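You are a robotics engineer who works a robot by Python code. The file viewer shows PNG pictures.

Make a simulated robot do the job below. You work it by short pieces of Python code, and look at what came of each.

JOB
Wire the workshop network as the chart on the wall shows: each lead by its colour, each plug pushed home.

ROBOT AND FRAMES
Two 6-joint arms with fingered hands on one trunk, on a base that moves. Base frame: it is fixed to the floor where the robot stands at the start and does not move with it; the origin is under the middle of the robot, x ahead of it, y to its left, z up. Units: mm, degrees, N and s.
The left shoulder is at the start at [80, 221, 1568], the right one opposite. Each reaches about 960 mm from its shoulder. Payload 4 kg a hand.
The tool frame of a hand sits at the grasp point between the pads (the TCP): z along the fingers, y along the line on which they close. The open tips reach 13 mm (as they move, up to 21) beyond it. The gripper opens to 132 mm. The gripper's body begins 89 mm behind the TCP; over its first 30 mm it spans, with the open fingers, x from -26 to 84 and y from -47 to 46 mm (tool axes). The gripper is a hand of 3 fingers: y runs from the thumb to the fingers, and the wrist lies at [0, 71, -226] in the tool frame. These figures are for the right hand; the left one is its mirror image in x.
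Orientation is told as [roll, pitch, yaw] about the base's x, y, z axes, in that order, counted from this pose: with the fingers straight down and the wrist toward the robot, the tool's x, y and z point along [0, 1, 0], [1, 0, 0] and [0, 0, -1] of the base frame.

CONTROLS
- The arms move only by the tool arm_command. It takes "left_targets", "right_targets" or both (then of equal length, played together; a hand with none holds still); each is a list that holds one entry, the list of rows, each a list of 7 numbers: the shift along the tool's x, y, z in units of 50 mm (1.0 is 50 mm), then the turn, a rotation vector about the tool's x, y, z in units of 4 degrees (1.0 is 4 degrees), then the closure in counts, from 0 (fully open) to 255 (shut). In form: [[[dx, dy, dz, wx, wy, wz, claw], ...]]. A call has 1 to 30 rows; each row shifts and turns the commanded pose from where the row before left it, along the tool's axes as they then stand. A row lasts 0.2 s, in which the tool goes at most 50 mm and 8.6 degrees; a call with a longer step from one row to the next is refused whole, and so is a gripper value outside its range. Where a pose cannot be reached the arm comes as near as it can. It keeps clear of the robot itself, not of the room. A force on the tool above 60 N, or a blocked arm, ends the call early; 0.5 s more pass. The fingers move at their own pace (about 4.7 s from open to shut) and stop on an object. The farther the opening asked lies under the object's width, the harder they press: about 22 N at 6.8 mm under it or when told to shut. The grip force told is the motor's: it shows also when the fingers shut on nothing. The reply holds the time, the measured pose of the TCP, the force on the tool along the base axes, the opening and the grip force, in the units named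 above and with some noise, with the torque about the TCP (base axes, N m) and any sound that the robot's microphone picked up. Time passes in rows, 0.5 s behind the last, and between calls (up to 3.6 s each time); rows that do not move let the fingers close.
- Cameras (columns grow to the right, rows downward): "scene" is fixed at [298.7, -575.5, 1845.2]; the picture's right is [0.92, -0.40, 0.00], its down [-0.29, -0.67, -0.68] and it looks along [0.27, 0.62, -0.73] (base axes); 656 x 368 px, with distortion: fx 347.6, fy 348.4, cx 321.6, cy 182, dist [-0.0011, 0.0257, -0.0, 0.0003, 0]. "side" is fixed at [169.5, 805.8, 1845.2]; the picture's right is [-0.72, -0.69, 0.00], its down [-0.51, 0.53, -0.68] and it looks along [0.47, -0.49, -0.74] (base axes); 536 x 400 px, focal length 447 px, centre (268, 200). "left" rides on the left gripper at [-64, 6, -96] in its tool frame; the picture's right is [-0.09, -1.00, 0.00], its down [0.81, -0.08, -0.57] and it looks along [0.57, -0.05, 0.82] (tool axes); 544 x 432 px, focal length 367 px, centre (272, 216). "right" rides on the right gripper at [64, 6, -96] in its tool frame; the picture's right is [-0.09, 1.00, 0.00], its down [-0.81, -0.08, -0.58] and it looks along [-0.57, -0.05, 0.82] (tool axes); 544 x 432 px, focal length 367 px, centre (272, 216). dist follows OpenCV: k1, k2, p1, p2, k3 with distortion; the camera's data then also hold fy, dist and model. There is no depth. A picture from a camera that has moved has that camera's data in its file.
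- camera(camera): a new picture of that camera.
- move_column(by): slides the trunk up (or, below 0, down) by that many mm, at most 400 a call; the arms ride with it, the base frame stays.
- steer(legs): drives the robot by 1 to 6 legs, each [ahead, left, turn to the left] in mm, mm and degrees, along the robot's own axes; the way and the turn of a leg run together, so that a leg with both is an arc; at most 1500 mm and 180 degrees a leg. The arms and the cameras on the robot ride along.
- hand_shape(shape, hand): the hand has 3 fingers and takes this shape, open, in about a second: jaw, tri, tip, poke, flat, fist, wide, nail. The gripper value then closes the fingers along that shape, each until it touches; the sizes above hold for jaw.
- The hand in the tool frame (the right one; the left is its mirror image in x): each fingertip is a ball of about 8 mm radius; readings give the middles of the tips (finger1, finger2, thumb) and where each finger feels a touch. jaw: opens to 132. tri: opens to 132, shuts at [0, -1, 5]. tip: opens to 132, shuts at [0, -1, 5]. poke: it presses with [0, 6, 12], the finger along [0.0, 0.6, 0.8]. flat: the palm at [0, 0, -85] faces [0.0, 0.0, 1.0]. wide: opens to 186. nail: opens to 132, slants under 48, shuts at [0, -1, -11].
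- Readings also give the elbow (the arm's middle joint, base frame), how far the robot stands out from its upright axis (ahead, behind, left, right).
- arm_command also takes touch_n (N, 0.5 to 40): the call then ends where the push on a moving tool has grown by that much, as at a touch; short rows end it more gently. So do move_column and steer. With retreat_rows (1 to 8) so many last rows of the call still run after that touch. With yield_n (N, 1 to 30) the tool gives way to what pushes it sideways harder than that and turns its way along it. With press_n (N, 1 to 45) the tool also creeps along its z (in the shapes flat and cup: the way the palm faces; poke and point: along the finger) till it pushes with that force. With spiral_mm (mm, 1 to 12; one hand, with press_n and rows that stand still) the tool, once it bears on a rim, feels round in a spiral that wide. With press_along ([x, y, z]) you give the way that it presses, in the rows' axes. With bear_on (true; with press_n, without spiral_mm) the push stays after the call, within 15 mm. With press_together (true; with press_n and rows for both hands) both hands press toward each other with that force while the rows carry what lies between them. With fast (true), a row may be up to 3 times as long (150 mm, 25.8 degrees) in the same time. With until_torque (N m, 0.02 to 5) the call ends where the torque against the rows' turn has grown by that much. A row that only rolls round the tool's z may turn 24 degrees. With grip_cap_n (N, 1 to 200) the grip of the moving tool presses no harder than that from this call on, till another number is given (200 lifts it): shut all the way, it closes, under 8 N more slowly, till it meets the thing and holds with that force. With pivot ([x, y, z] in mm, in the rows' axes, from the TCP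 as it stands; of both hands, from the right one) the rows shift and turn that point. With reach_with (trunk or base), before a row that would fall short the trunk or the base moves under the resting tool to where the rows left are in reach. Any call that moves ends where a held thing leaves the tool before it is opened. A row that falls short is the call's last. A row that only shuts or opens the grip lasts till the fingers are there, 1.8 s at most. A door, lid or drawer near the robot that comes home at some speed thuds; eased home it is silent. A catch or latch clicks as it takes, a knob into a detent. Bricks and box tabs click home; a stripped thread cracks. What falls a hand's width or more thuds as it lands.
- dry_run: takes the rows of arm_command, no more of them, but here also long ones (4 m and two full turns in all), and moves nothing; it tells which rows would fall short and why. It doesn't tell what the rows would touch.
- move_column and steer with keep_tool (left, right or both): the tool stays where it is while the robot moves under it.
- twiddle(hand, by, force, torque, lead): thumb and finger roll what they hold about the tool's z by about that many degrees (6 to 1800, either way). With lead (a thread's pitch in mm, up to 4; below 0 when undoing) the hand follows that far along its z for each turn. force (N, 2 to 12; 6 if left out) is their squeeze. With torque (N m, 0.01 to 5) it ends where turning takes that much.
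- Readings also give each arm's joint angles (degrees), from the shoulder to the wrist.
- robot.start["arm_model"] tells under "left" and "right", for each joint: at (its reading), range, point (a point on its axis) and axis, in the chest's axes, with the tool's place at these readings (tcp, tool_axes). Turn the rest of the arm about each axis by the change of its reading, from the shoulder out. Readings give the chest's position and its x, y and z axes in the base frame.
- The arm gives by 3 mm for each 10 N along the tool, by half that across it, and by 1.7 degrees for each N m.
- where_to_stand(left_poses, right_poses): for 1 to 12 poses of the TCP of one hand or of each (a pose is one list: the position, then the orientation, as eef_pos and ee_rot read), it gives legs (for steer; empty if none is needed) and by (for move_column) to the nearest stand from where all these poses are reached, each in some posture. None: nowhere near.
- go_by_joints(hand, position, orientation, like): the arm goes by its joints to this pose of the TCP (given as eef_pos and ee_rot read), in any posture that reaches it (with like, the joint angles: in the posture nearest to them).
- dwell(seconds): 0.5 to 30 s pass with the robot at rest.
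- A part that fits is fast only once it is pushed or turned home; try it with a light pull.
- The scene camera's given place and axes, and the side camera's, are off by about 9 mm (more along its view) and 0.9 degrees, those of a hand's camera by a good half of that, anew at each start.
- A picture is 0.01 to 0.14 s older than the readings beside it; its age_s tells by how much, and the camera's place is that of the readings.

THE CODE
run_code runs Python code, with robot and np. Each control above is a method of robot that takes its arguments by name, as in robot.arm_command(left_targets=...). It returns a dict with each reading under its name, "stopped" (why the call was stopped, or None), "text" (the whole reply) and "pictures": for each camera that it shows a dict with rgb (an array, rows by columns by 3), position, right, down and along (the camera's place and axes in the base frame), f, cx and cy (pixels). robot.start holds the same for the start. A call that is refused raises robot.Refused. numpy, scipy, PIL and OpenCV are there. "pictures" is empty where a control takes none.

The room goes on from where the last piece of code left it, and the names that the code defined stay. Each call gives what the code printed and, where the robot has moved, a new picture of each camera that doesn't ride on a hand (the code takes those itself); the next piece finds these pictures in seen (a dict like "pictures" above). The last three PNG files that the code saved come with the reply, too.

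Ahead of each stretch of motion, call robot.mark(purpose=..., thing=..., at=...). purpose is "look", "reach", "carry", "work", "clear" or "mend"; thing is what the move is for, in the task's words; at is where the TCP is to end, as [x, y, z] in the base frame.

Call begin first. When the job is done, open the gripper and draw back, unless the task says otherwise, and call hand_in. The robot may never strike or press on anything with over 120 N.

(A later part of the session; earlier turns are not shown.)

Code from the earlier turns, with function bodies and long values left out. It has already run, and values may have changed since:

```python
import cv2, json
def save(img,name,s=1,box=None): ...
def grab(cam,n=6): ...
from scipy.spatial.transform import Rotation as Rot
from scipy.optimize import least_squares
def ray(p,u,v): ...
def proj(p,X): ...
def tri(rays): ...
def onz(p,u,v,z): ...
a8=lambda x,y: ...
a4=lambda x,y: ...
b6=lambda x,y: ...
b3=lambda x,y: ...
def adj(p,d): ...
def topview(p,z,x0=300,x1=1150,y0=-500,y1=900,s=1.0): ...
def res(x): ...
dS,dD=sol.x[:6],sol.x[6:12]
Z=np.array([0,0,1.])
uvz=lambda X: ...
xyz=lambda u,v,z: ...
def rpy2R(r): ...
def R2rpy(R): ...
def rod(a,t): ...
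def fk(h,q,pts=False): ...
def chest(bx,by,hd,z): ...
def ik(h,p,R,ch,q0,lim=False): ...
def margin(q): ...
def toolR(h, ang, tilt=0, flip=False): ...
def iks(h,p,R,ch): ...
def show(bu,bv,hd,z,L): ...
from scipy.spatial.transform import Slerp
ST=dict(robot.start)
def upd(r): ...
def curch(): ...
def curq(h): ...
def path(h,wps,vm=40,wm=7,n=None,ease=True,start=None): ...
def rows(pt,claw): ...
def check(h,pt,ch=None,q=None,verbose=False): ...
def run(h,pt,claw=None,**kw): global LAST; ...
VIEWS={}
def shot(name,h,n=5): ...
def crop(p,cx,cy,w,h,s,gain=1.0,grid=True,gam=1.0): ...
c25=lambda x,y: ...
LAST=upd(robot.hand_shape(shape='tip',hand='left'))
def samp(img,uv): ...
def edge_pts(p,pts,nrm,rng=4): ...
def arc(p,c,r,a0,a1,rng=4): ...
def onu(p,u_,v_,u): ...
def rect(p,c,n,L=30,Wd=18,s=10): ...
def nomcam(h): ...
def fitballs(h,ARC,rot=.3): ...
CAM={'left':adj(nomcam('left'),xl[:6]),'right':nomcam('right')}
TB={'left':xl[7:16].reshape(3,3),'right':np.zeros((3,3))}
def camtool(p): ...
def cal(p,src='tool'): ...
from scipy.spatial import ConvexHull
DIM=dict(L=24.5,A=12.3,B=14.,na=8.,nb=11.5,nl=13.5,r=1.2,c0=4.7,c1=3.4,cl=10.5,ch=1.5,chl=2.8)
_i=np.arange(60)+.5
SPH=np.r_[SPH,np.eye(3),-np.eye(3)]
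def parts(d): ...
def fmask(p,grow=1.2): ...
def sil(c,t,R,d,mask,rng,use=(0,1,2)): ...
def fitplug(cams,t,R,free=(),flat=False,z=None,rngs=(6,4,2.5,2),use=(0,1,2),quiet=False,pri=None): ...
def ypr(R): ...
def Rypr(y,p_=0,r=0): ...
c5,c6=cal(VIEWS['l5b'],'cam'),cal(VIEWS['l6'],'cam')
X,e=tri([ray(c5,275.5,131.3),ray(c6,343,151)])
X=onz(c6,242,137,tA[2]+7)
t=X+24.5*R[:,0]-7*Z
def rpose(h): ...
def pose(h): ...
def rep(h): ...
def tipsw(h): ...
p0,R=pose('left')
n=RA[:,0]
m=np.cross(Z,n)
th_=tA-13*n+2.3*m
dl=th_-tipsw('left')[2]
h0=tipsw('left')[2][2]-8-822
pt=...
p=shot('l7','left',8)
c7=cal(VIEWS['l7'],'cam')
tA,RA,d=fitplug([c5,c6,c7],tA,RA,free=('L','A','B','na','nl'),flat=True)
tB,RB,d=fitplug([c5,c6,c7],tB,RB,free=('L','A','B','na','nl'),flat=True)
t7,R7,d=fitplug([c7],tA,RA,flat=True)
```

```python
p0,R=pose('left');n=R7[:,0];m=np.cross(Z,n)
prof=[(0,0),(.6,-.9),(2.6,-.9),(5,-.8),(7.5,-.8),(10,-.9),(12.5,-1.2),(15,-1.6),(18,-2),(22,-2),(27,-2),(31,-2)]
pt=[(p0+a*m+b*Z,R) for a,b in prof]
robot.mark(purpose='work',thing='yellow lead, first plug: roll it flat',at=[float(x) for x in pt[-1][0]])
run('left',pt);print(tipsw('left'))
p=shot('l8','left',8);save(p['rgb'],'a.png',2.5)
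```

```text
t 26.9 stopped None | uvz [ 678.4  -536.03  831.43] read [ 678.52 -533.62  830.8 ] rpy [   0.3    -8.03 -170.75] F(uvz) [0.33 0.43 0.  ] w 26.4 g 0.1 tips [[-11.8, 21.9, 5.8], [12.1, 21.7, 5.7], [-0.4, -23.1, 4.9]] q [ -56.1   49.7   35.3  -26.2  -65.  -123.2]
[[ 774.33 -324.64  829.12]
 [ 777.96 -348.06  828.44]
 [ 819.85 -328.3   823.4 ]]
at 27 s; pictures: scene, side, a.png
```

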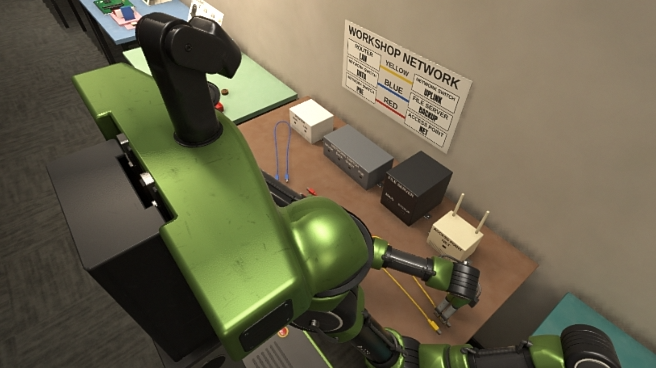

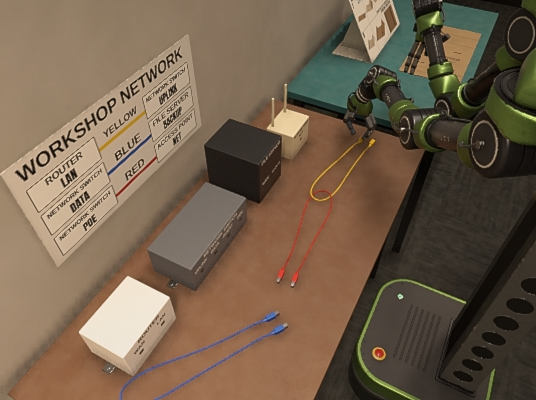

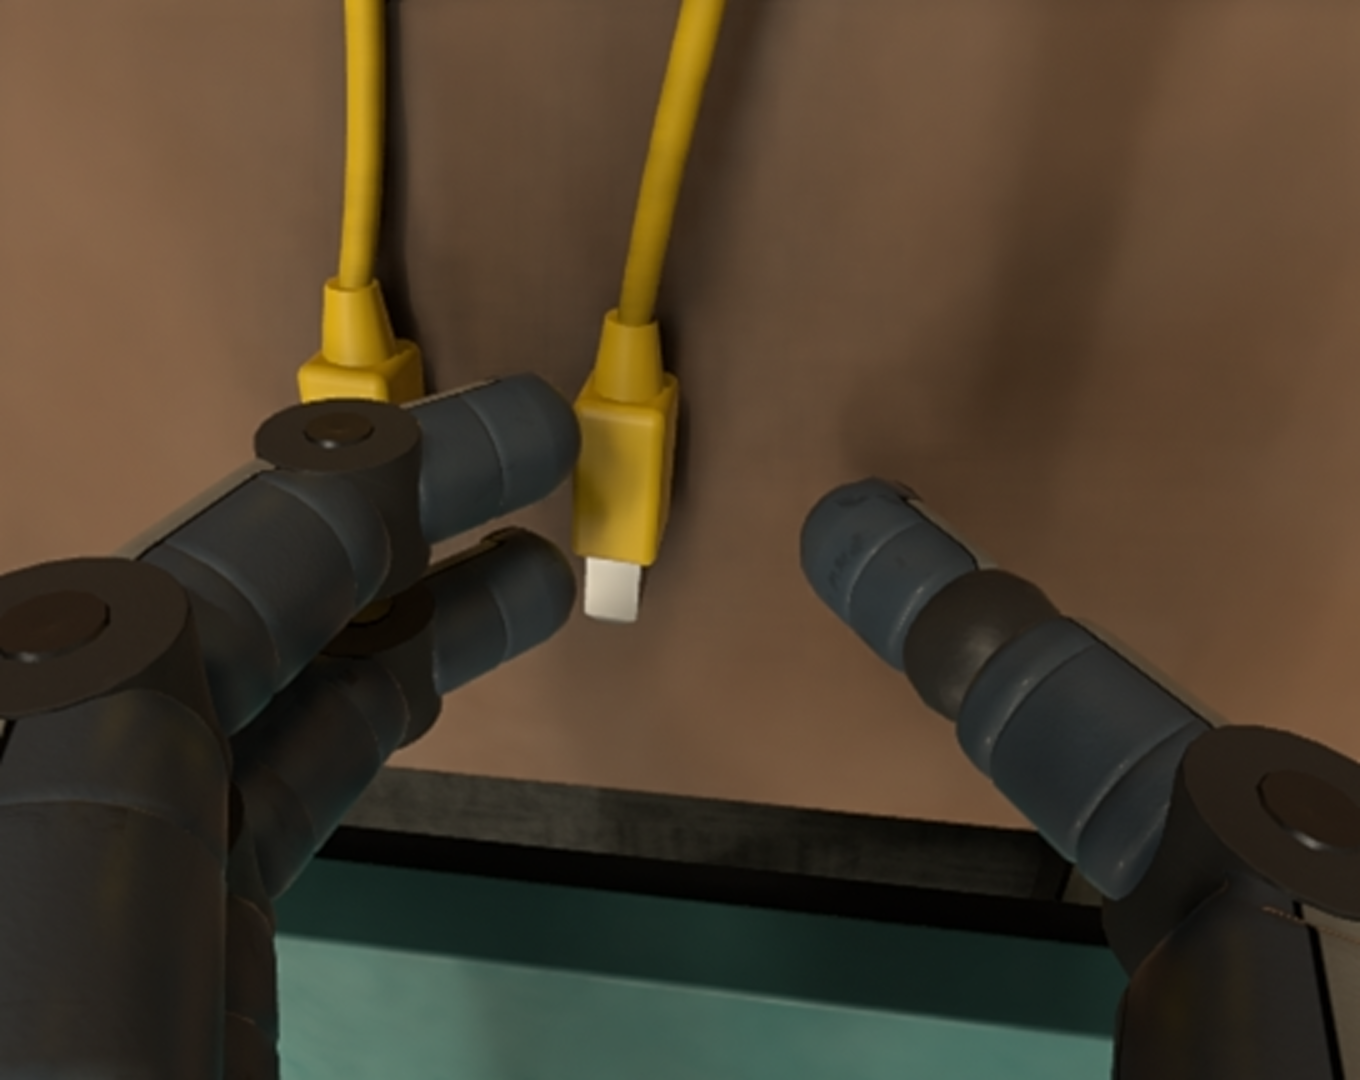

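```python
c8=cal(VIEWS['l8'],'cam')
X=onz(c8,246,163,818.5);R=Rypr(-80.5,0,90);t=X+24.3*R[:,0]-7.25*Z
t8,R8,d=fitplug([c8],t,R,flat=True);save(fitplug.im,'a.png')
t8,R8,d=fitplug([c8],t8,R8,free=('L','A','B','na','nb'),z=811.3,flat=True)
save(crop(c8,250,190,80,140,9,1.6),'b.png')
print(uvz(onz(c7,231,123,814.7)),uvz(onz(c8,140,116,814.7)))
```

```text
plug uvz [ 665.45 -547.74  811.03] ypr [-80.34   0.    90.  ] {} med res 0.33 px n 157 sd [0.02 0.2  0.27 0.02 0.02 0.09]
plug uvz [ 665.34 -548.06  811.3 ] ypr [-80.63   0.    90.  ] {'L': np.float64(25.08), 'A': np.float64(12.48), 'B': np.float64(13.3), 'na': np.float64(7.71), 'nb': np.float64(9.71)} med res 0.27 px n 181 sd [0.04 0.14 0.02 0.02 0.02 0.1  0.2  0.08 0.35 0.14 0.41]
[ 632.5  -507.38  814.7 ] [ 633.05 -509.32  814.7 ]
at 27 s; pictures: a.png, b.png
```

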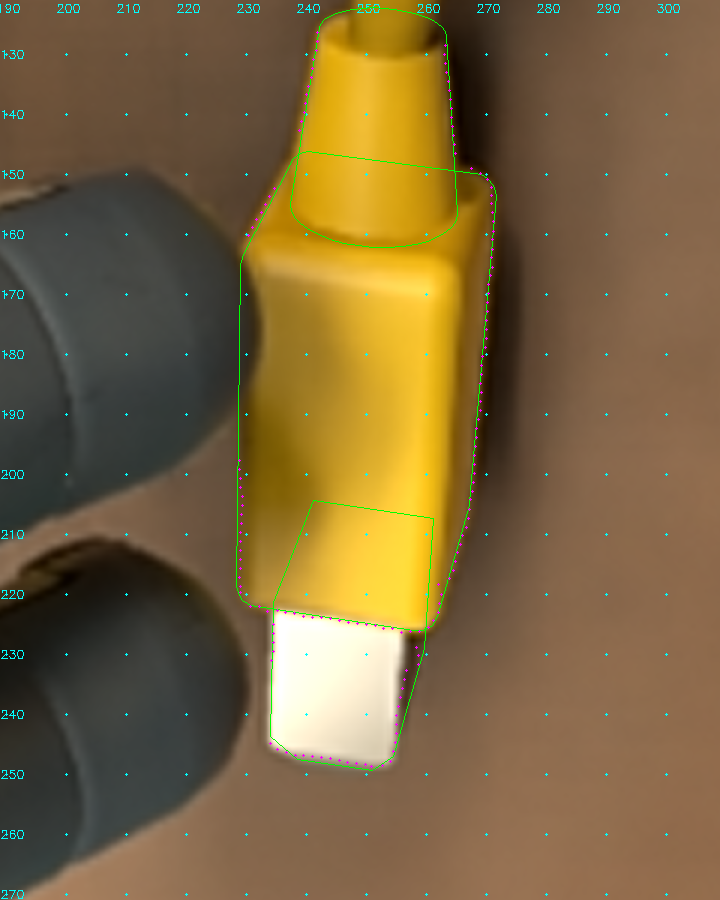

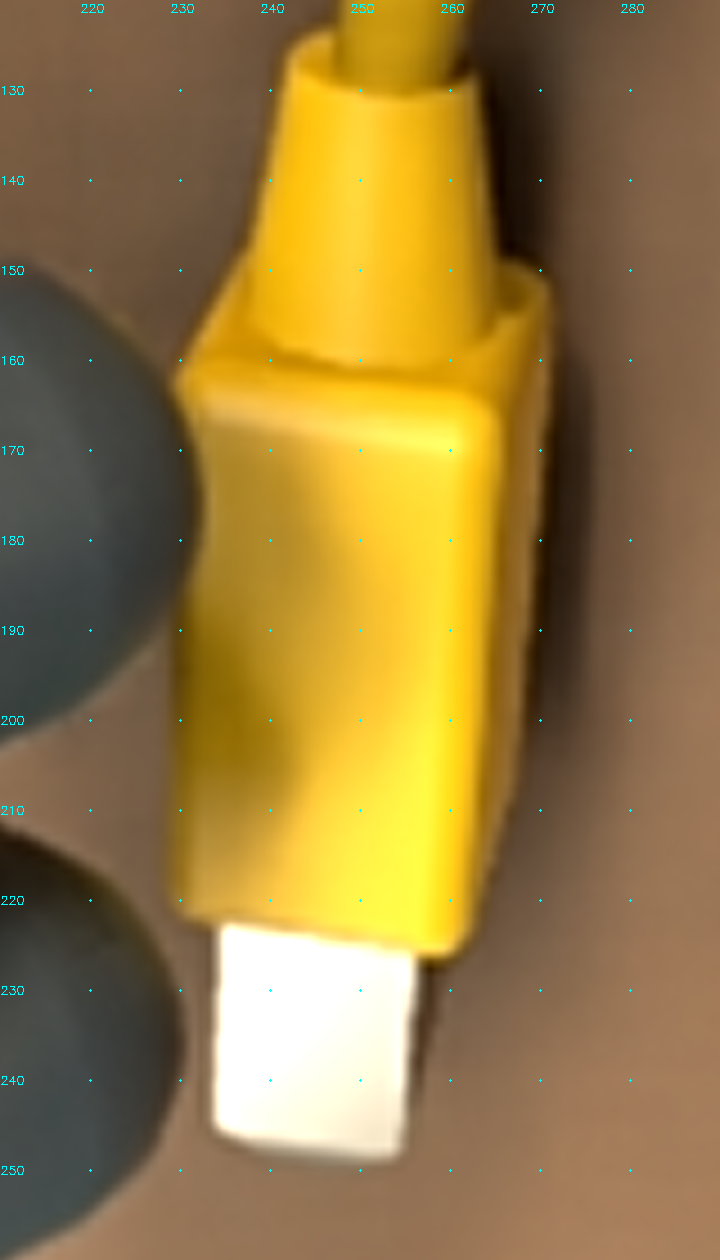

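```python
DIM.update(L=24.6,A=12.4,B=13.6)
t8,R8,d=fitplug([c8],t8,R8,flat=True)
p0,R=pose('left');n=R8[:,0];m=np.cross(Z,n)
off=R@np.array([-.3,-22.6,4.7])
piv=t8-14*n+6.2*m;piv[2]=833.6+off[2]-21.6;print(piv,p0+off)
at=lambda x,z:(piv+x*m+z*Z-off,R)
pol=lambda a,r:at(r*np.sin(np.radians(a)),r*np.cos(np.radians(a)))
pt=[(p0,R),at(22,23),at(12,26),at(2,26),at(-3.3,24.5),at(-3.5,22),at(-3.3,20.2),pol(-3,20.1),pol(4,20.3),pol(12,20.6),pol(20,20.9),pol(27,21)]
robot.mark(purpose='mend',thing='yellow lead, first plug: roll it flat',at=[float(x) for x in pol(58,21.2)[0]])
run('left',pt);print(tipsw('left'))
p=shot('l9','left',8);save(p['rgb'],'a.png',2.5)
```

```text
plug uvz [ 665.5  -547.81  811.29] ypr [-80.29   0.01  90.  ] {} med res 0.30 px n 158 sd [0.02 0.19 0.25 0.02 0.02 0.08]
[ 792.66 -332.44  804.19] [ 819.54 -328.69  823.62]
t 29.5 stopped None | uvz [ 660.5  -532.95  829.59] read [ 660.11 -532.6   829.9 ] rpy [   0.17   -7.99 -170.73] F(uvz) [-0.66 -0.85  0.  ] w 28.1 g 0.1 tips [[-11.8, 21.9, 5.8], [12.1, 21.7, 5.7], [0.1, -22.9, 4.4]] q [ -57.2   45.7   42.5  -26.   -68.5 -123.7]
[[ 756.27 -326.52  827.28]
 [ 759.89 -349.93  826.54]
 [ 801.74 -330.67  822.09]]
at 29 s; pictures: scene, side, a.png
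```

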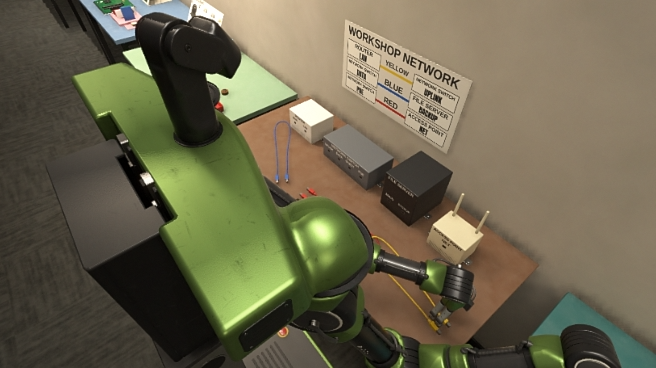

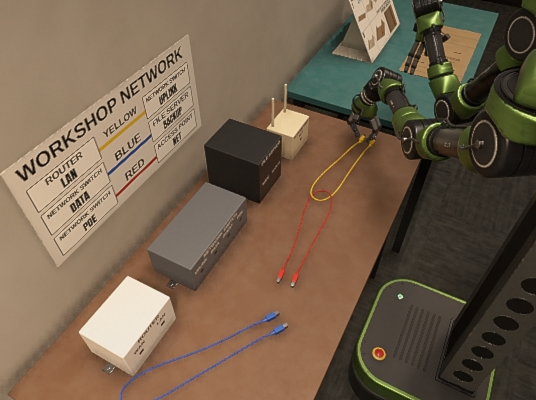

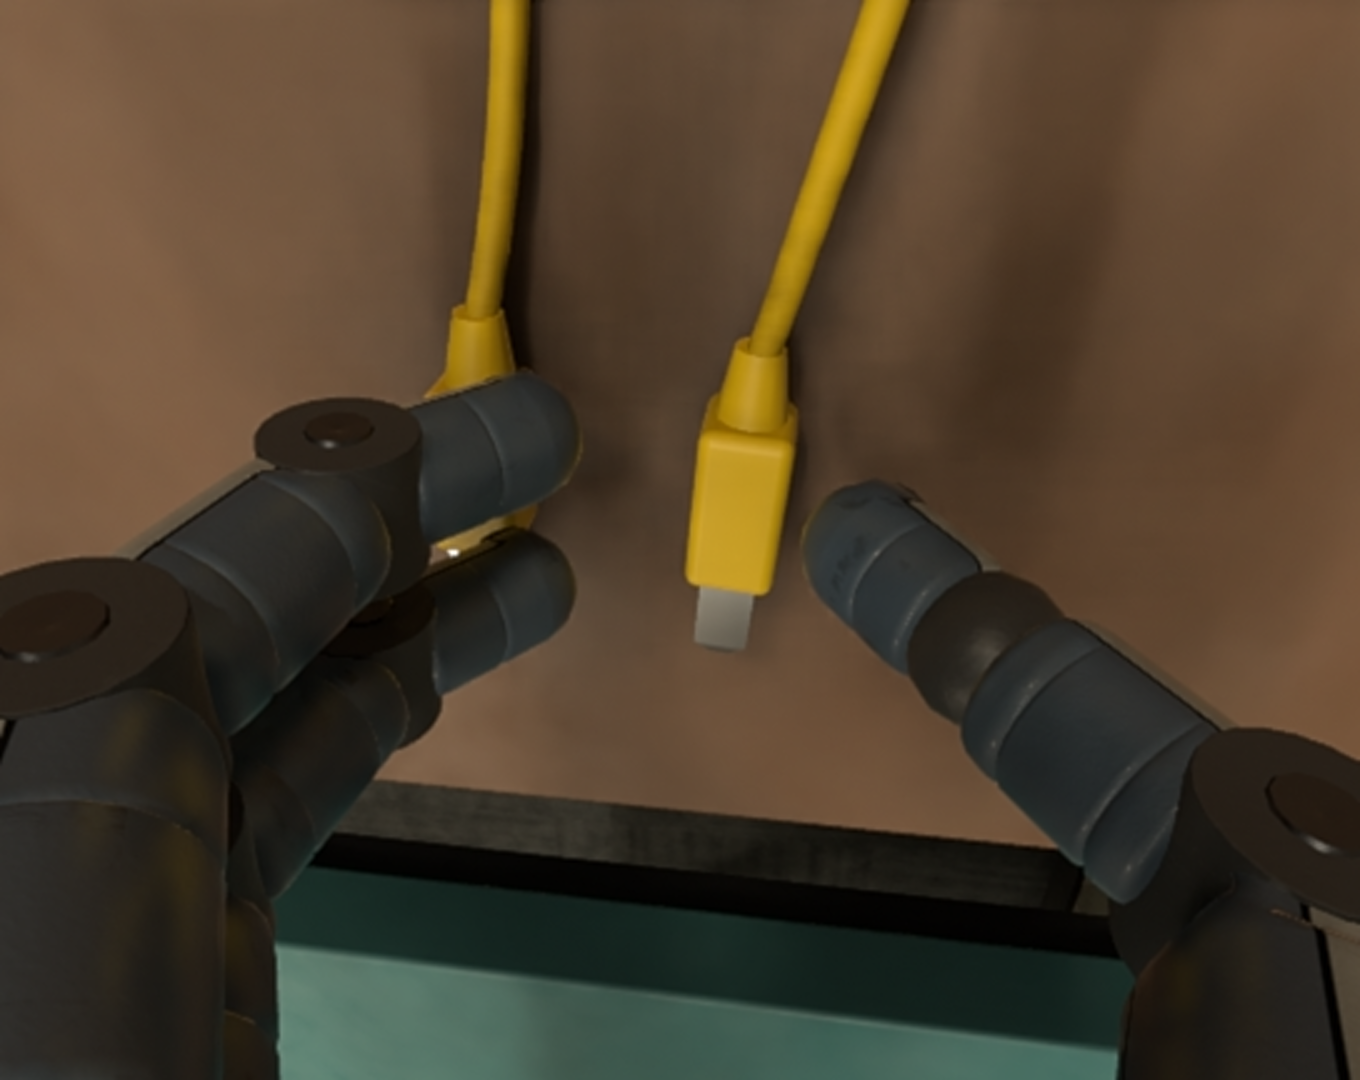

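```python
c9=cal(VIEWS['l9'],'cam')
X=onz(c9,299,174.5,818);R=Rypr(-80.5,0,90);t=X+24.3*R[:,0]-6.8*Z
t9,R9,d=fitplug([c9],t,R,flat=True)
p0,R0_=pose('left');n=R9[:,0];m=np.cross(Z,n);ang=ypr(R9)[0]
R=toolR('left',ang)@rod([1,0,0],np.radians(-1))
fo=np.array([0.2,21.8,5.3]);off=R@fo
piv=t9-12.5*n+6.2*m;piv[2]=804.3
f0=p0+R0_@fo-piv;print(f0@m,f0@n,f0[2])
Rm=Slerp([0,1],Rot.from_matrix([R0_,R]))([.3,.7]).as_matrix()
at=lambda x,z,R_=R:(piv+x*m+z*Z-R_@fo,R_)
pt=[(p0,R0_),at(-31,22,Rm[0]),at(-25.5,19,Rm[1]),at(-21.5,16.5),at(-19,16.8),at(-16.8,18.3),at(-14.3,19.8),at(-11.5,20.9),at(-8.5,21.5),at(-5.5,21.8),at(-2.5,21.8)]
robot.mark(purpose='work',thing='yellow lead, first plug: roll it flat',at=[float(x) for x in pt[-1][0]])
run('left',pt);print(tipsw('left'))
p=shot('l10','left',8);save(p['rgb'],'a.png',2.5)
```

```text
plug uvz [ 664.41 -547.77  810.53] ypr [-80.25   0.01  90.  ] {} med res 0.18 px n 196 sd [0.03 0.14 0.2  0.02 0.02 0.06]
-33.94877602365526 -1.8119779960811322 23.067635287333133
t 31.9 stopped None | uvz [ 692.37 -537.34  830.82] read [ 692.82 -536.7   831.7 ] rpy [  -0.08   -1.   -170.37] F(uvz) [0.12 0.07 0.  ] w 28.0 g 0.0 tips [[-11.8, 21.9, 5.8], [12.1, 21.7, 5.7], [0.1, -22.9, 4.4]] q [ -57.2   47.4   38.6  -33.4  -63.2 -119.6]
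[[ 788.52 -322.17  825.87]
 [ 792.38 -345.54  825.01]
 [ 834.32 -325.99  826.05]]
at 32 s; pictures: scene, side, a.png
```

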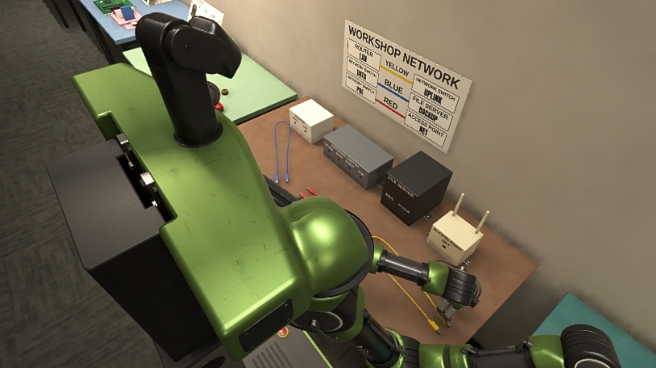

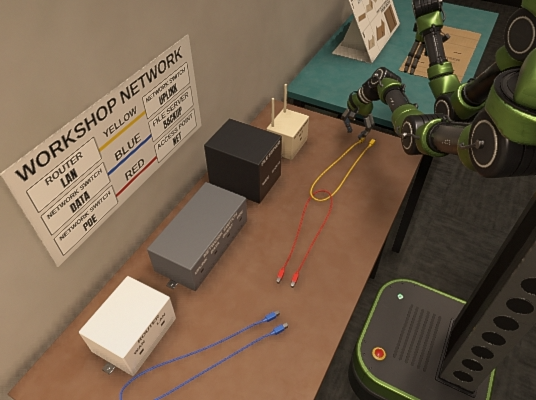

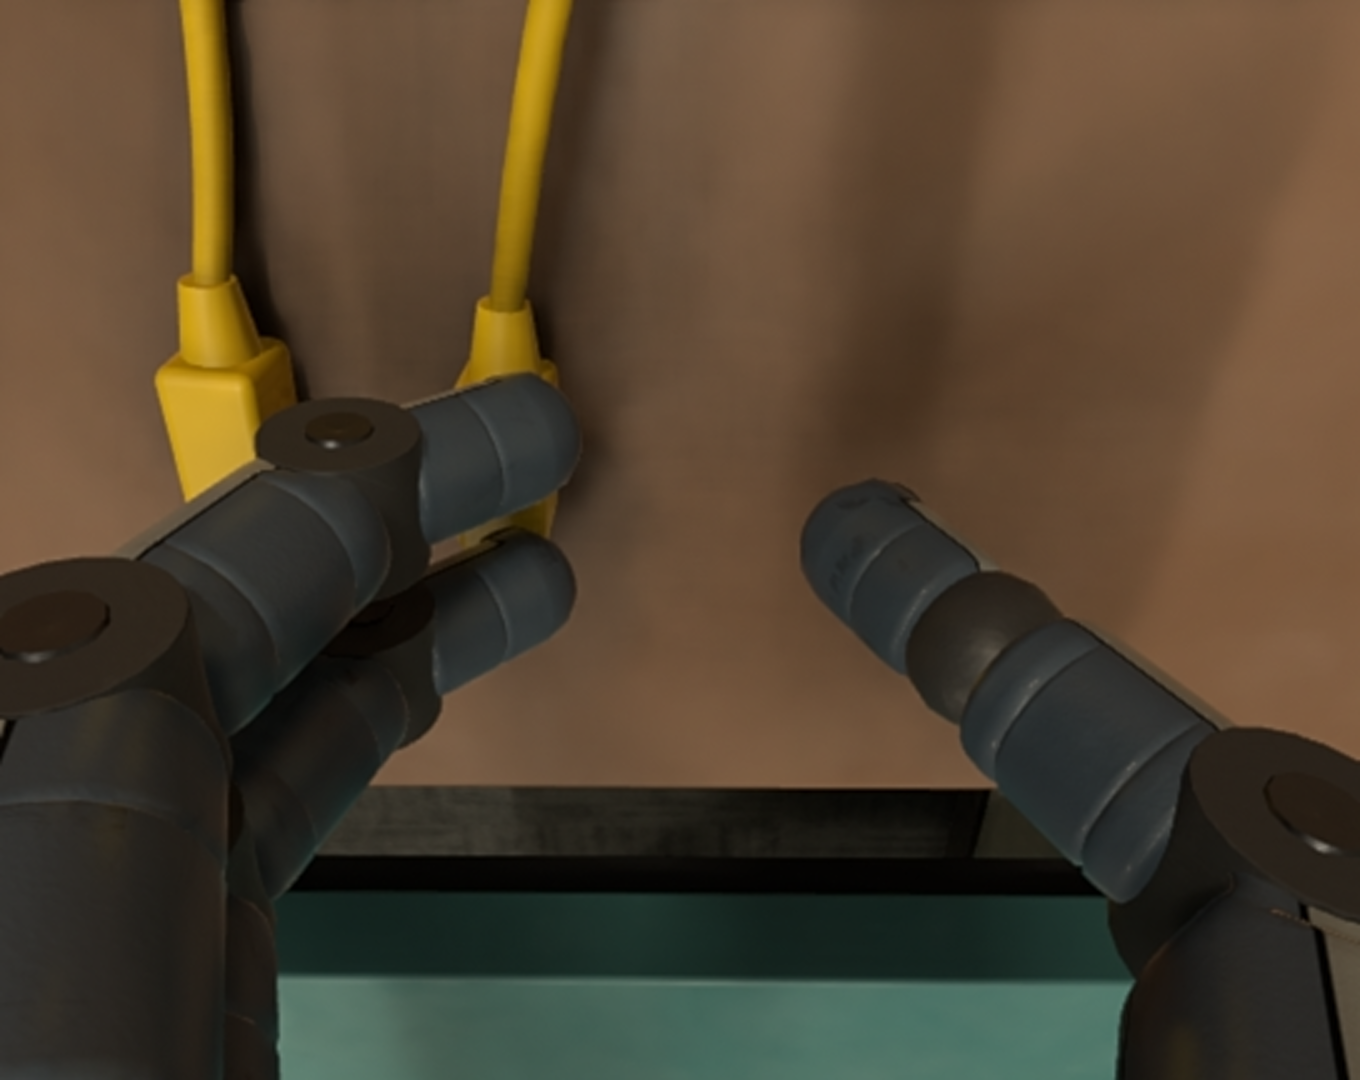

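```python
c10=cal(VIEWS['l10'],'cam')
print(uvz(onz(c9,304.5,138.5,811)),uvz(onz(c10,202,121,811)),'B',uvz(onz(c10,83,112,811)))
save(crop(c10,150,165,200,130,7,1.7),'a.png')
X=onz(c10,82,148.5,818);R=Rypr(-81,0,90);t=X+24.3*R[:,0]-6.8*Z
tB,RB,d=fitplug([c10],t,R,flat=True,z=811,free=('A','B','L'),use=(0,2));save(fitplug.im,'b.png')
S1=grab('scene',12);D1=grab('side',12)
save(np.hstack([crop(S1,445,315,50,50,14,1.8),crop(D1,362,132,50,50,14,1.8)]),'c.png')
```

```text
[ 668.09 -512.87  811.  ] [ 669.65 -512.    811.  ] B [ 632.56 -508.61  811.  ]
plug uvz [ 628.66 -542.9   811.  ] ypr [-80.78   0.    90.  ] {'A': np.float64(12.32), 'B': np.float64(14.22), 'L': np.float64(24.6)} med res 0.09 px n 112 sd [0.32 1.98 0.02 0.02 0.02 0.11 0.13 0.23 2.  ]
at 32 s; pictures: a.png, b.png, c.png
```

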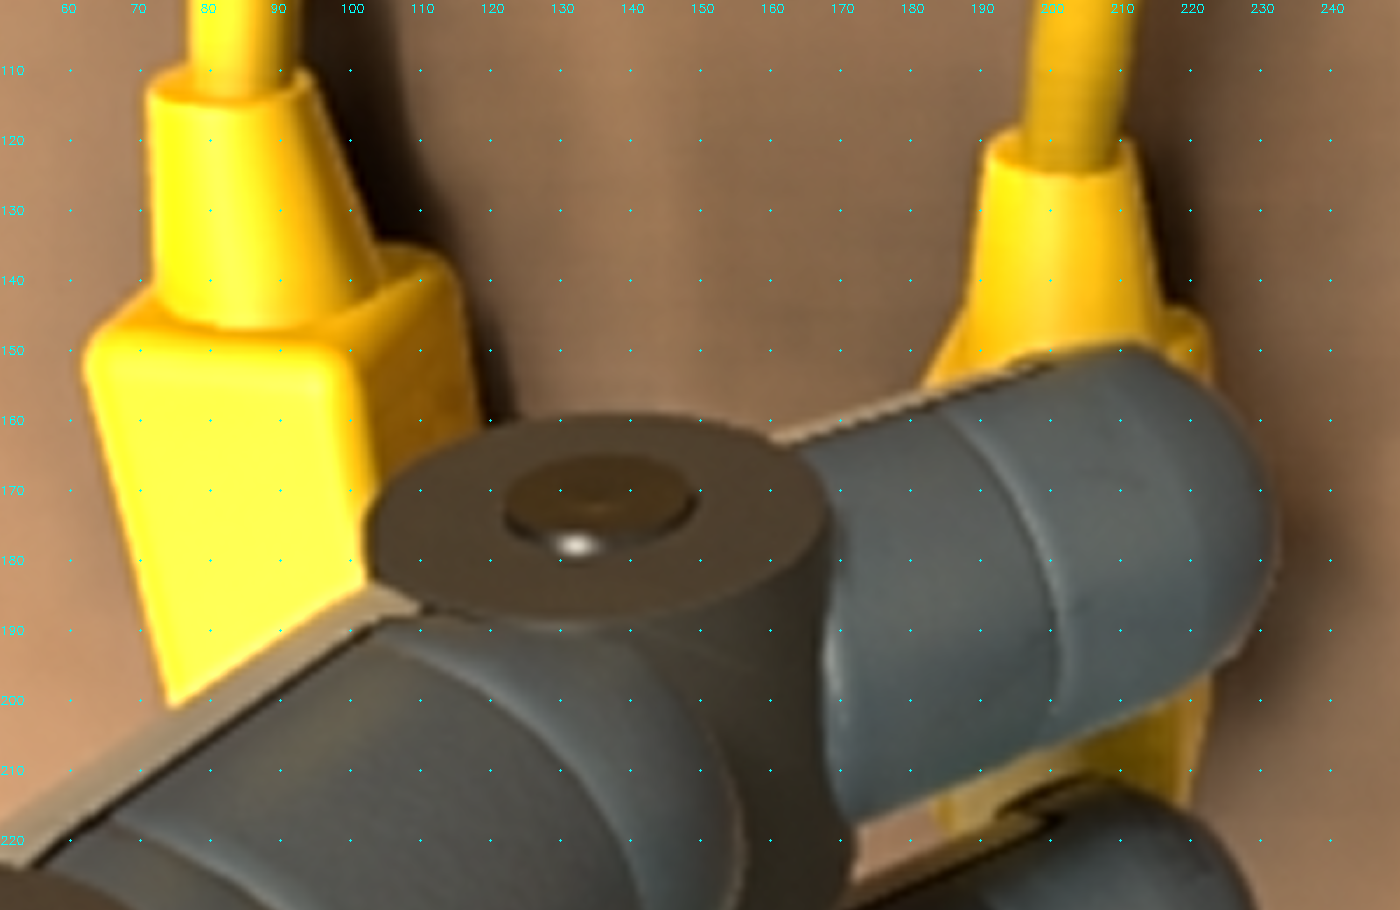

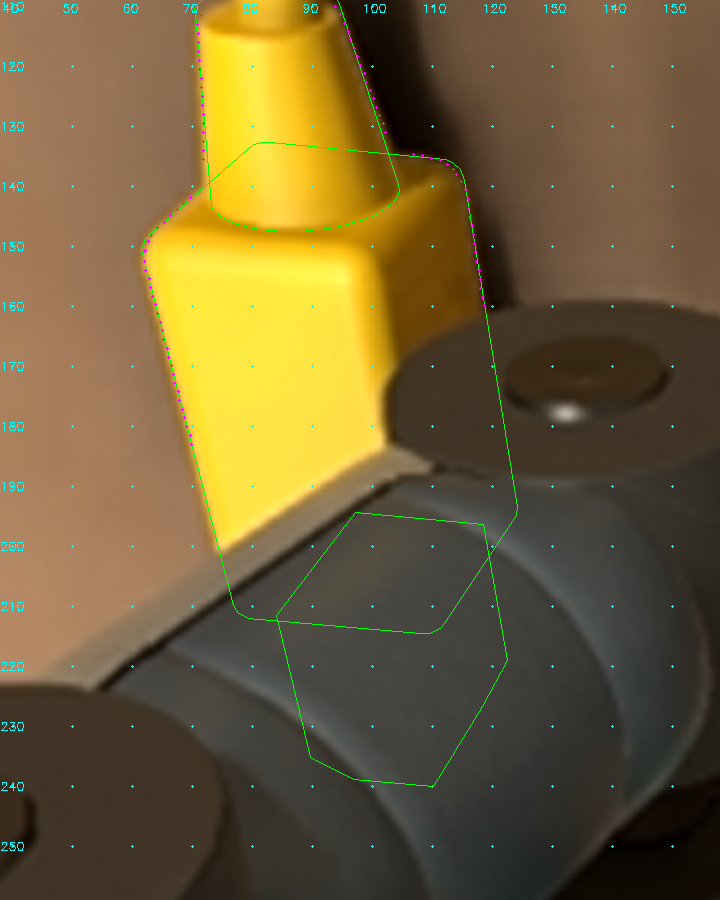

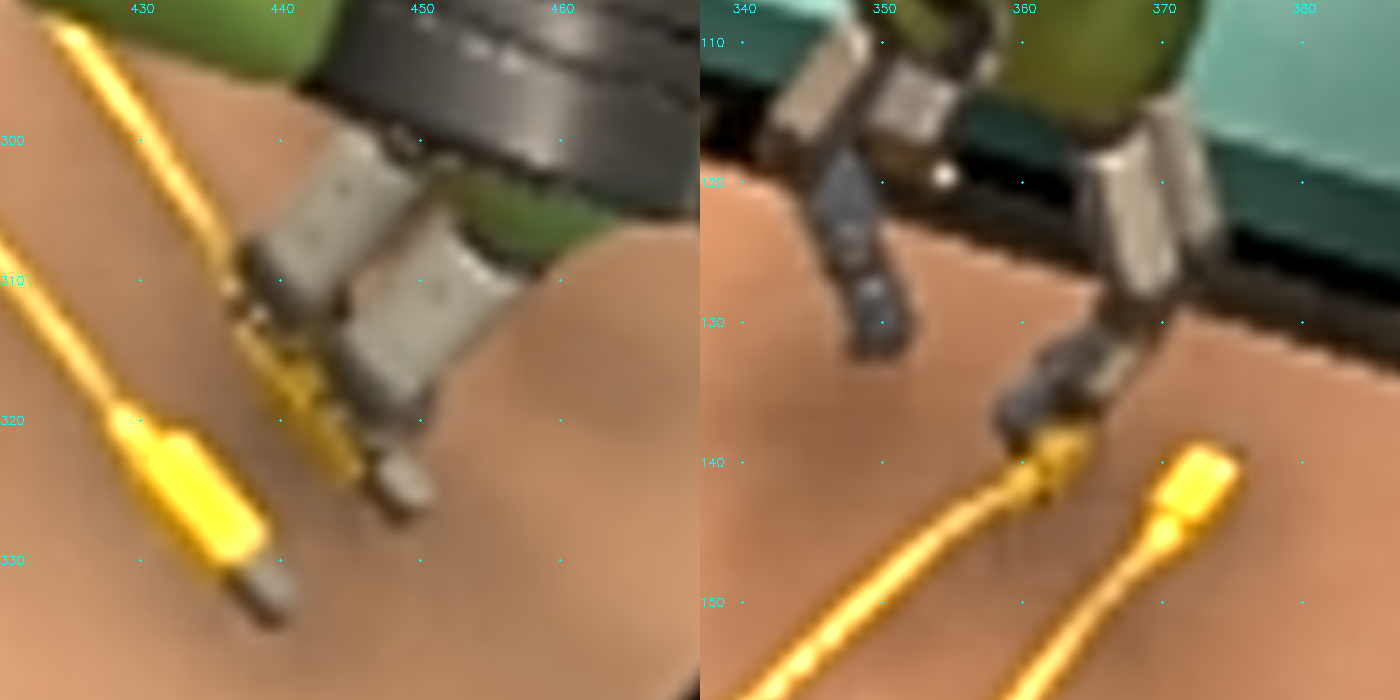

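```python
c=CAM['left']
def onx(c,u,v,x):
    o,d=ray(c,u,v);return o+d*(x-o[0])/d[0]
for x in(0,-11,-13): print('thumb ball joint',onx(c,395,261,x),'knuckle face',onx(c,526,324,x),'rim',onx(c,476,308,x))
for x in(-21,-23,-25): print('finger dip',onx(c,135,173.5,x),onx(c,102,175,x),'pip',onx(c,18,253,x),onx(c,75,242,x))
save(crop(c10,430,290,228,250,5,3),'a.png')
# overlay tool grid on side camera
Dc=adj(D1,dD);Dc['f32']=D1['f32'];t,R=pose('left')
im=crop(Dc,365,100,90,90,14,2.0,grid=False);x0,y0,s=crop.o
sh=np.array([349.2,130.5])-proj(Dc,t+R@[0,-22.6,4.7]);print(sh)
for y in range(-60,121,20):
    for z in range(-260,21,20):
        q=(proj(Dc,t+R@[0,y,z])+sh-[x0,y0])*s;cv2.circle(im,tuple(map(int,q)),3 if y else 5,(0,255,255),-1)
        if y==-60: cv2.putText(im,str(z),(int(q[0])-50,int(q[1])),0,.5,(255,255,255),1)
save(im,'b.png')
```

```text
thumb ball joint [  0.   -34.18 -14.4 ] knuckle face [  0.   -60.96 -34.3 ] rim [  0.   -50.43 -30.15]
thumb ball joint [-11.   -27.53 -27.13] knuckle face [-11.   -49.91 -43.76] rim [-11.   -41.11 -40.3 ]
thumb ball joint [-13.   -26.32 -29.44] knuckle face [-13.   -47.9  -45.48] rim [-13.   -39.42 -42.14]
finger dip [-21.    36.06 -12.71] [-21.    43.26 -14.6 ] pip [-21.    46.97 -43.27] [-21.    38.91 -39.37]
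finger dip [-23.    34.76 -16.15] [-23.    41.65 -17.97] pip [-23.    45.2  -45.38] [-23.    37.49 -41.66]
finger dip [-25.    33.47 -19.6 ] [-25.    40.04 -21.33] pip [-25.    43.43 -47.5 ] [-25.    36.07 -43.94]
[-1.12  0.26]
at 32 s; pictures: a.png, b.png
```

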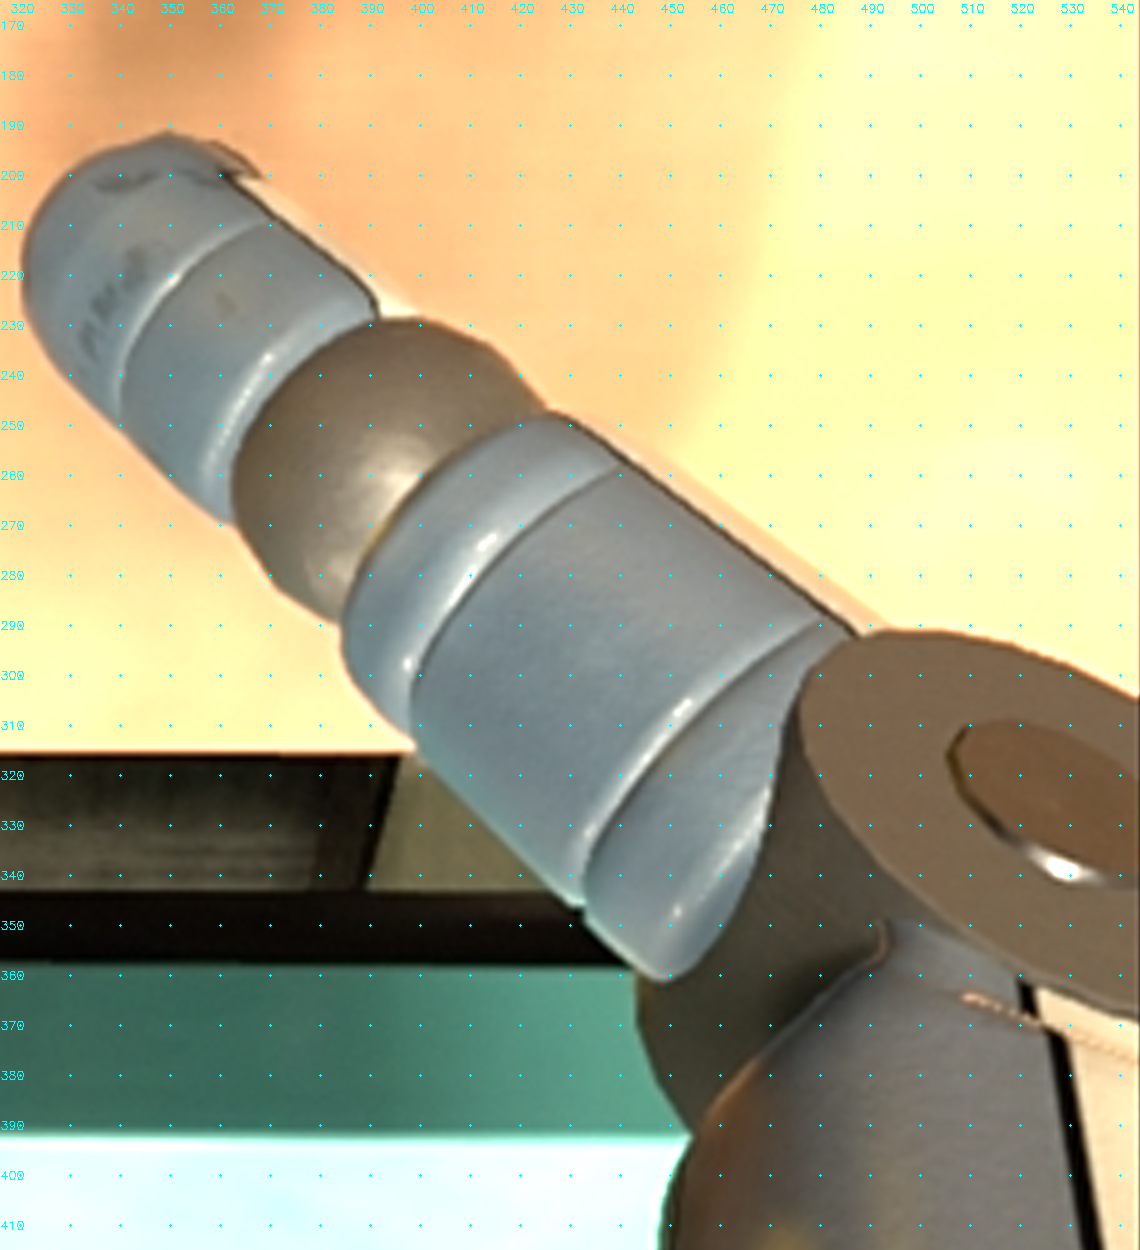

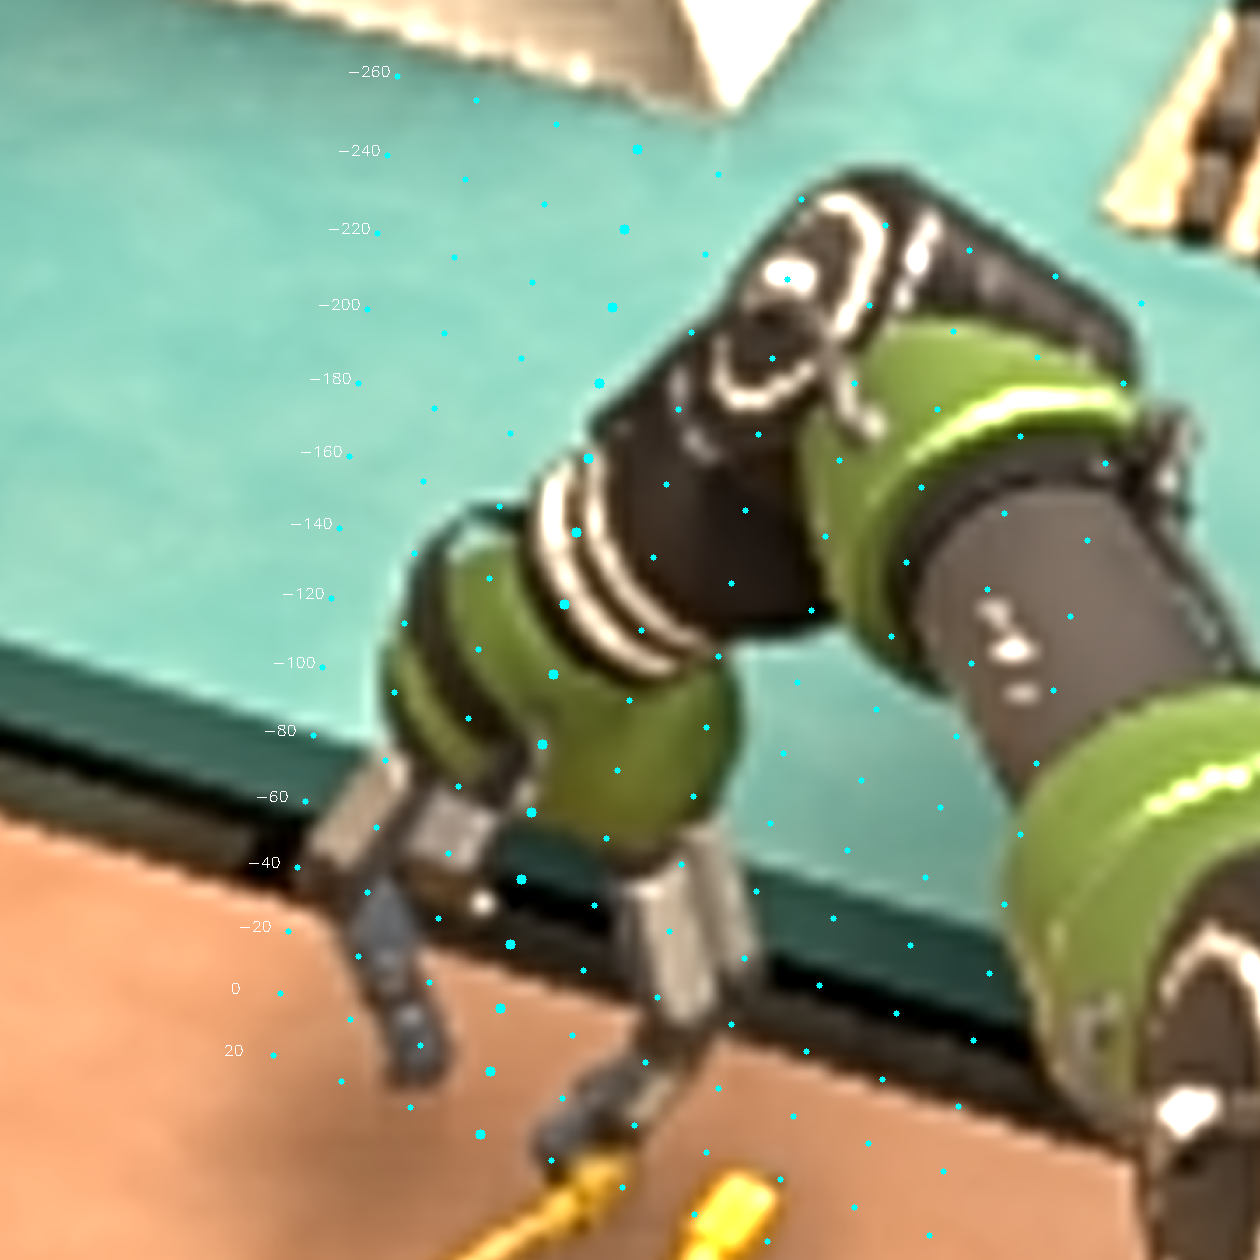

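```python
DIM.update(L=24.6,A=12.35,B=14.1,cl=10.2,na=7.8)
def graspR(h,ang,lean=8,rho=4,yaw=5.8):
    sg=1 if h=='left' else -1
    n=Rypr(ang)[:,0]
    return rod(n,np.radians(sg*rho))@toolR(h,ang-sg*yaw,lean)
ang=-80.3;n=Rypr(ang)[:,0];m=np.cross(Z,n)
tp=onz(c10,202,121,811)+34.8*n
R=graspR('left',ang);TP=np.array([[-12,21.8,5.3],[12,21.8,5.3],[0,-22.6,4.7]])
print(TP@R.T@np.c_[n,m,Z])
g=tp-19.7*n+.2*m-R@[0,0,5];g[2]=804+10.5-(R@TP[0])[2]
p0,R0_=pose('left');sl=Slerp([0,1],Rot.from_matrix([R0_,R]))
pt=[(p0,R0_)]+[(p0+(g-p0)*[a,a,0]+Z*(b if b>0 else -b*(g[2]-p0[2])),sl(c).as_matrix()) for a,b,c in[(.12,2,.05),(.45,3,.3),(.8,2,.6),(1,-.3,.85),(1,-.75,1),(1,-1,1)]]
check('left',pt)
robot.mark(purpose='reach',thing='yellow lead, first plug',at=[float(x) for x in g])
run('left',pt);print(tipsw('left'))
p=shot('l11','left',8);c=cal(p,'cam')
t11,R11,d=fitplug([c],tp,Rypr(ang,0,90),flat=True,rngs=(8,6,4,2.5,2));save(fitplug.im,'a.png')
print((tipsw('left')-t11)@Rypr(ypr(R11)[0]))
```

```text
[[-13.29 -20.03  -8.34]
 [ 10.35 -22.66  -5.17]
 [  2.93  22.69  -3.08]]
left rows 6 maxstep 9 min margin 35.0 err 0.0 end [ -57.   33.   61.  -29.  -60. -125.] max dq [0. 5. 9. 1. 2. 2.]
t 33.5 stopped None | uvz [ 668.62 -525.01  823.3 ] read [ 667.67 -526.    823.8 ] rpy [   7.42    3.98 -176.18] F(uvz) [0.32 0.02 0.2 ] w 28.0 g 0.0 tips [[-11.8, 21.9, 5.8], [12.1, 21.7, 5.7], [0.1, -22.9, 4.4]] q [ -57.5   32.8   62.   -29.4  -60.2 -125.1]
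[[ 763.89 -315.15  815.01]
 [ 765.22 -338.71  817.25]
 [ 808.77 -323.39  820.54]]
plug uvz [ 665.46 -544.48  810.68] ypr [-80.42  -0.    90.  ] {} med res 0.20 px n 168 sd [0.04 0.21 0.19 0.02 0.02 0.08]
[[-32.54 -18.93   4.33]
 [ -9.09 -21.54   6.56]
 [-16.95  23.95   9.86]]
at 33 s; pictures: scene, side, a.png
```

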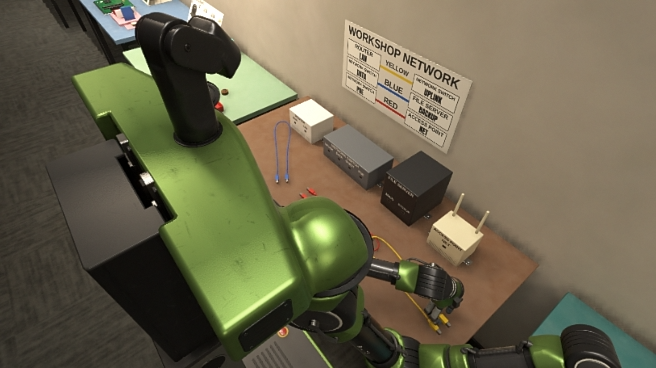

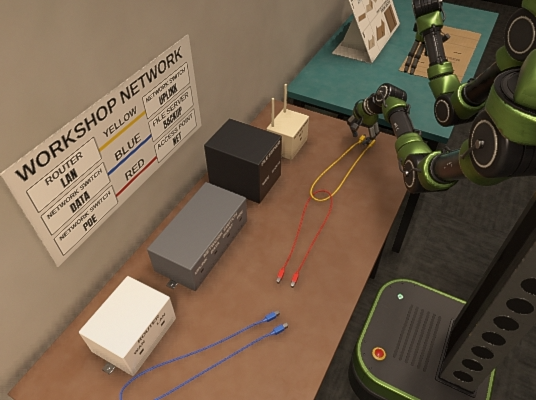

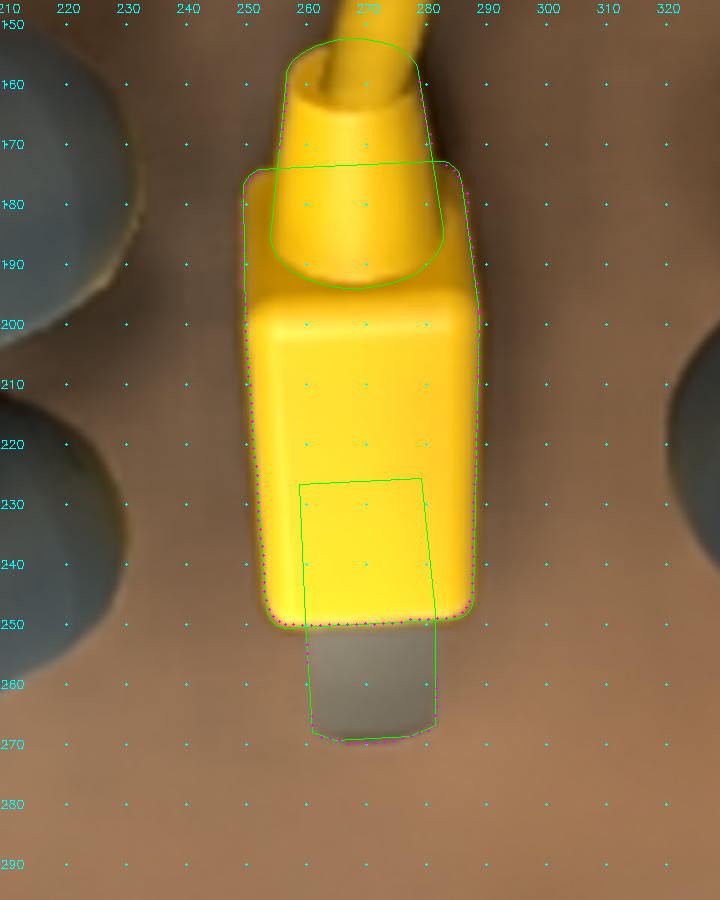

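```python
p0,R0_=pose('left');ang=ypr(R11)[0];n=Rypr(ang)[:,0];m=np.cross(Z,n)
R=graspR('left',ang,8,2.5)
g=p0-1.1*m-3.3*Z+0.5*n
pt=[(p0,R0_),(g,R),(g,R),(g,R),(g,R)]
robot.mark(purpose='reach',thing='yellow lead, first plug',at=[float(x) for x in g])
run('left',pt,[200,215,255,255]);print(tipsw('left'))
p=shot('l12','left',8);c=cal(p,'cam')
t12,R12,d=fitplug([c],t11,R11,rngs=(8,6,4,2.5,2));save(fitplug.im,'a.png')
print((tipsw('left')-t12)@Rypr(ypr(R12)[0]));save(p['rgb'],'b.png',2)
```

```text
t 35.6 stopped None | uvz [ 666.95 -527.49  820.28] read [ 666.   -526.05  820.8 ] rpy [   7.83    2.58 -176.07] F(uvz) [0.19 0.67 1.4 ] w 10.9 g 5.0 tips [[-12.4, 10.0, 3.5], [12.6, 13.0, 5.3], [0.0, -11.7, 2.5]] q [ -57.1   33.4   60.9  -27.9  -60.2 -125.4]
    left_mean force [-0.5, 0.01, 0.89]
    left_touch [[-11.9, 5.1, 8.1], [10.1, 7.7, 7.2], [0.9, -5.1, 5.8]]
    right_mean force [0.01, 0.09, 0.27]
[[ 774.45 -316.38  815.17]
 [ 772.85 -341.47  815.7 ]
 [ 796.49 -326.63  818.33]]
plug uvz [ 665.22 -546.98  810.59] ypr [-79.17  -0.64  95.97] {} med res 0.21 px n 102 sd [0.08 0.3  0.25 0.29 0.35 0.11]
[[-32.27  -8.05   4.58]
 [ -7.92 -14.33   5.11]
 [-18.06  11.67   7.74]]
at 36 s; pictures: scene, side, a.png, b.png
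```

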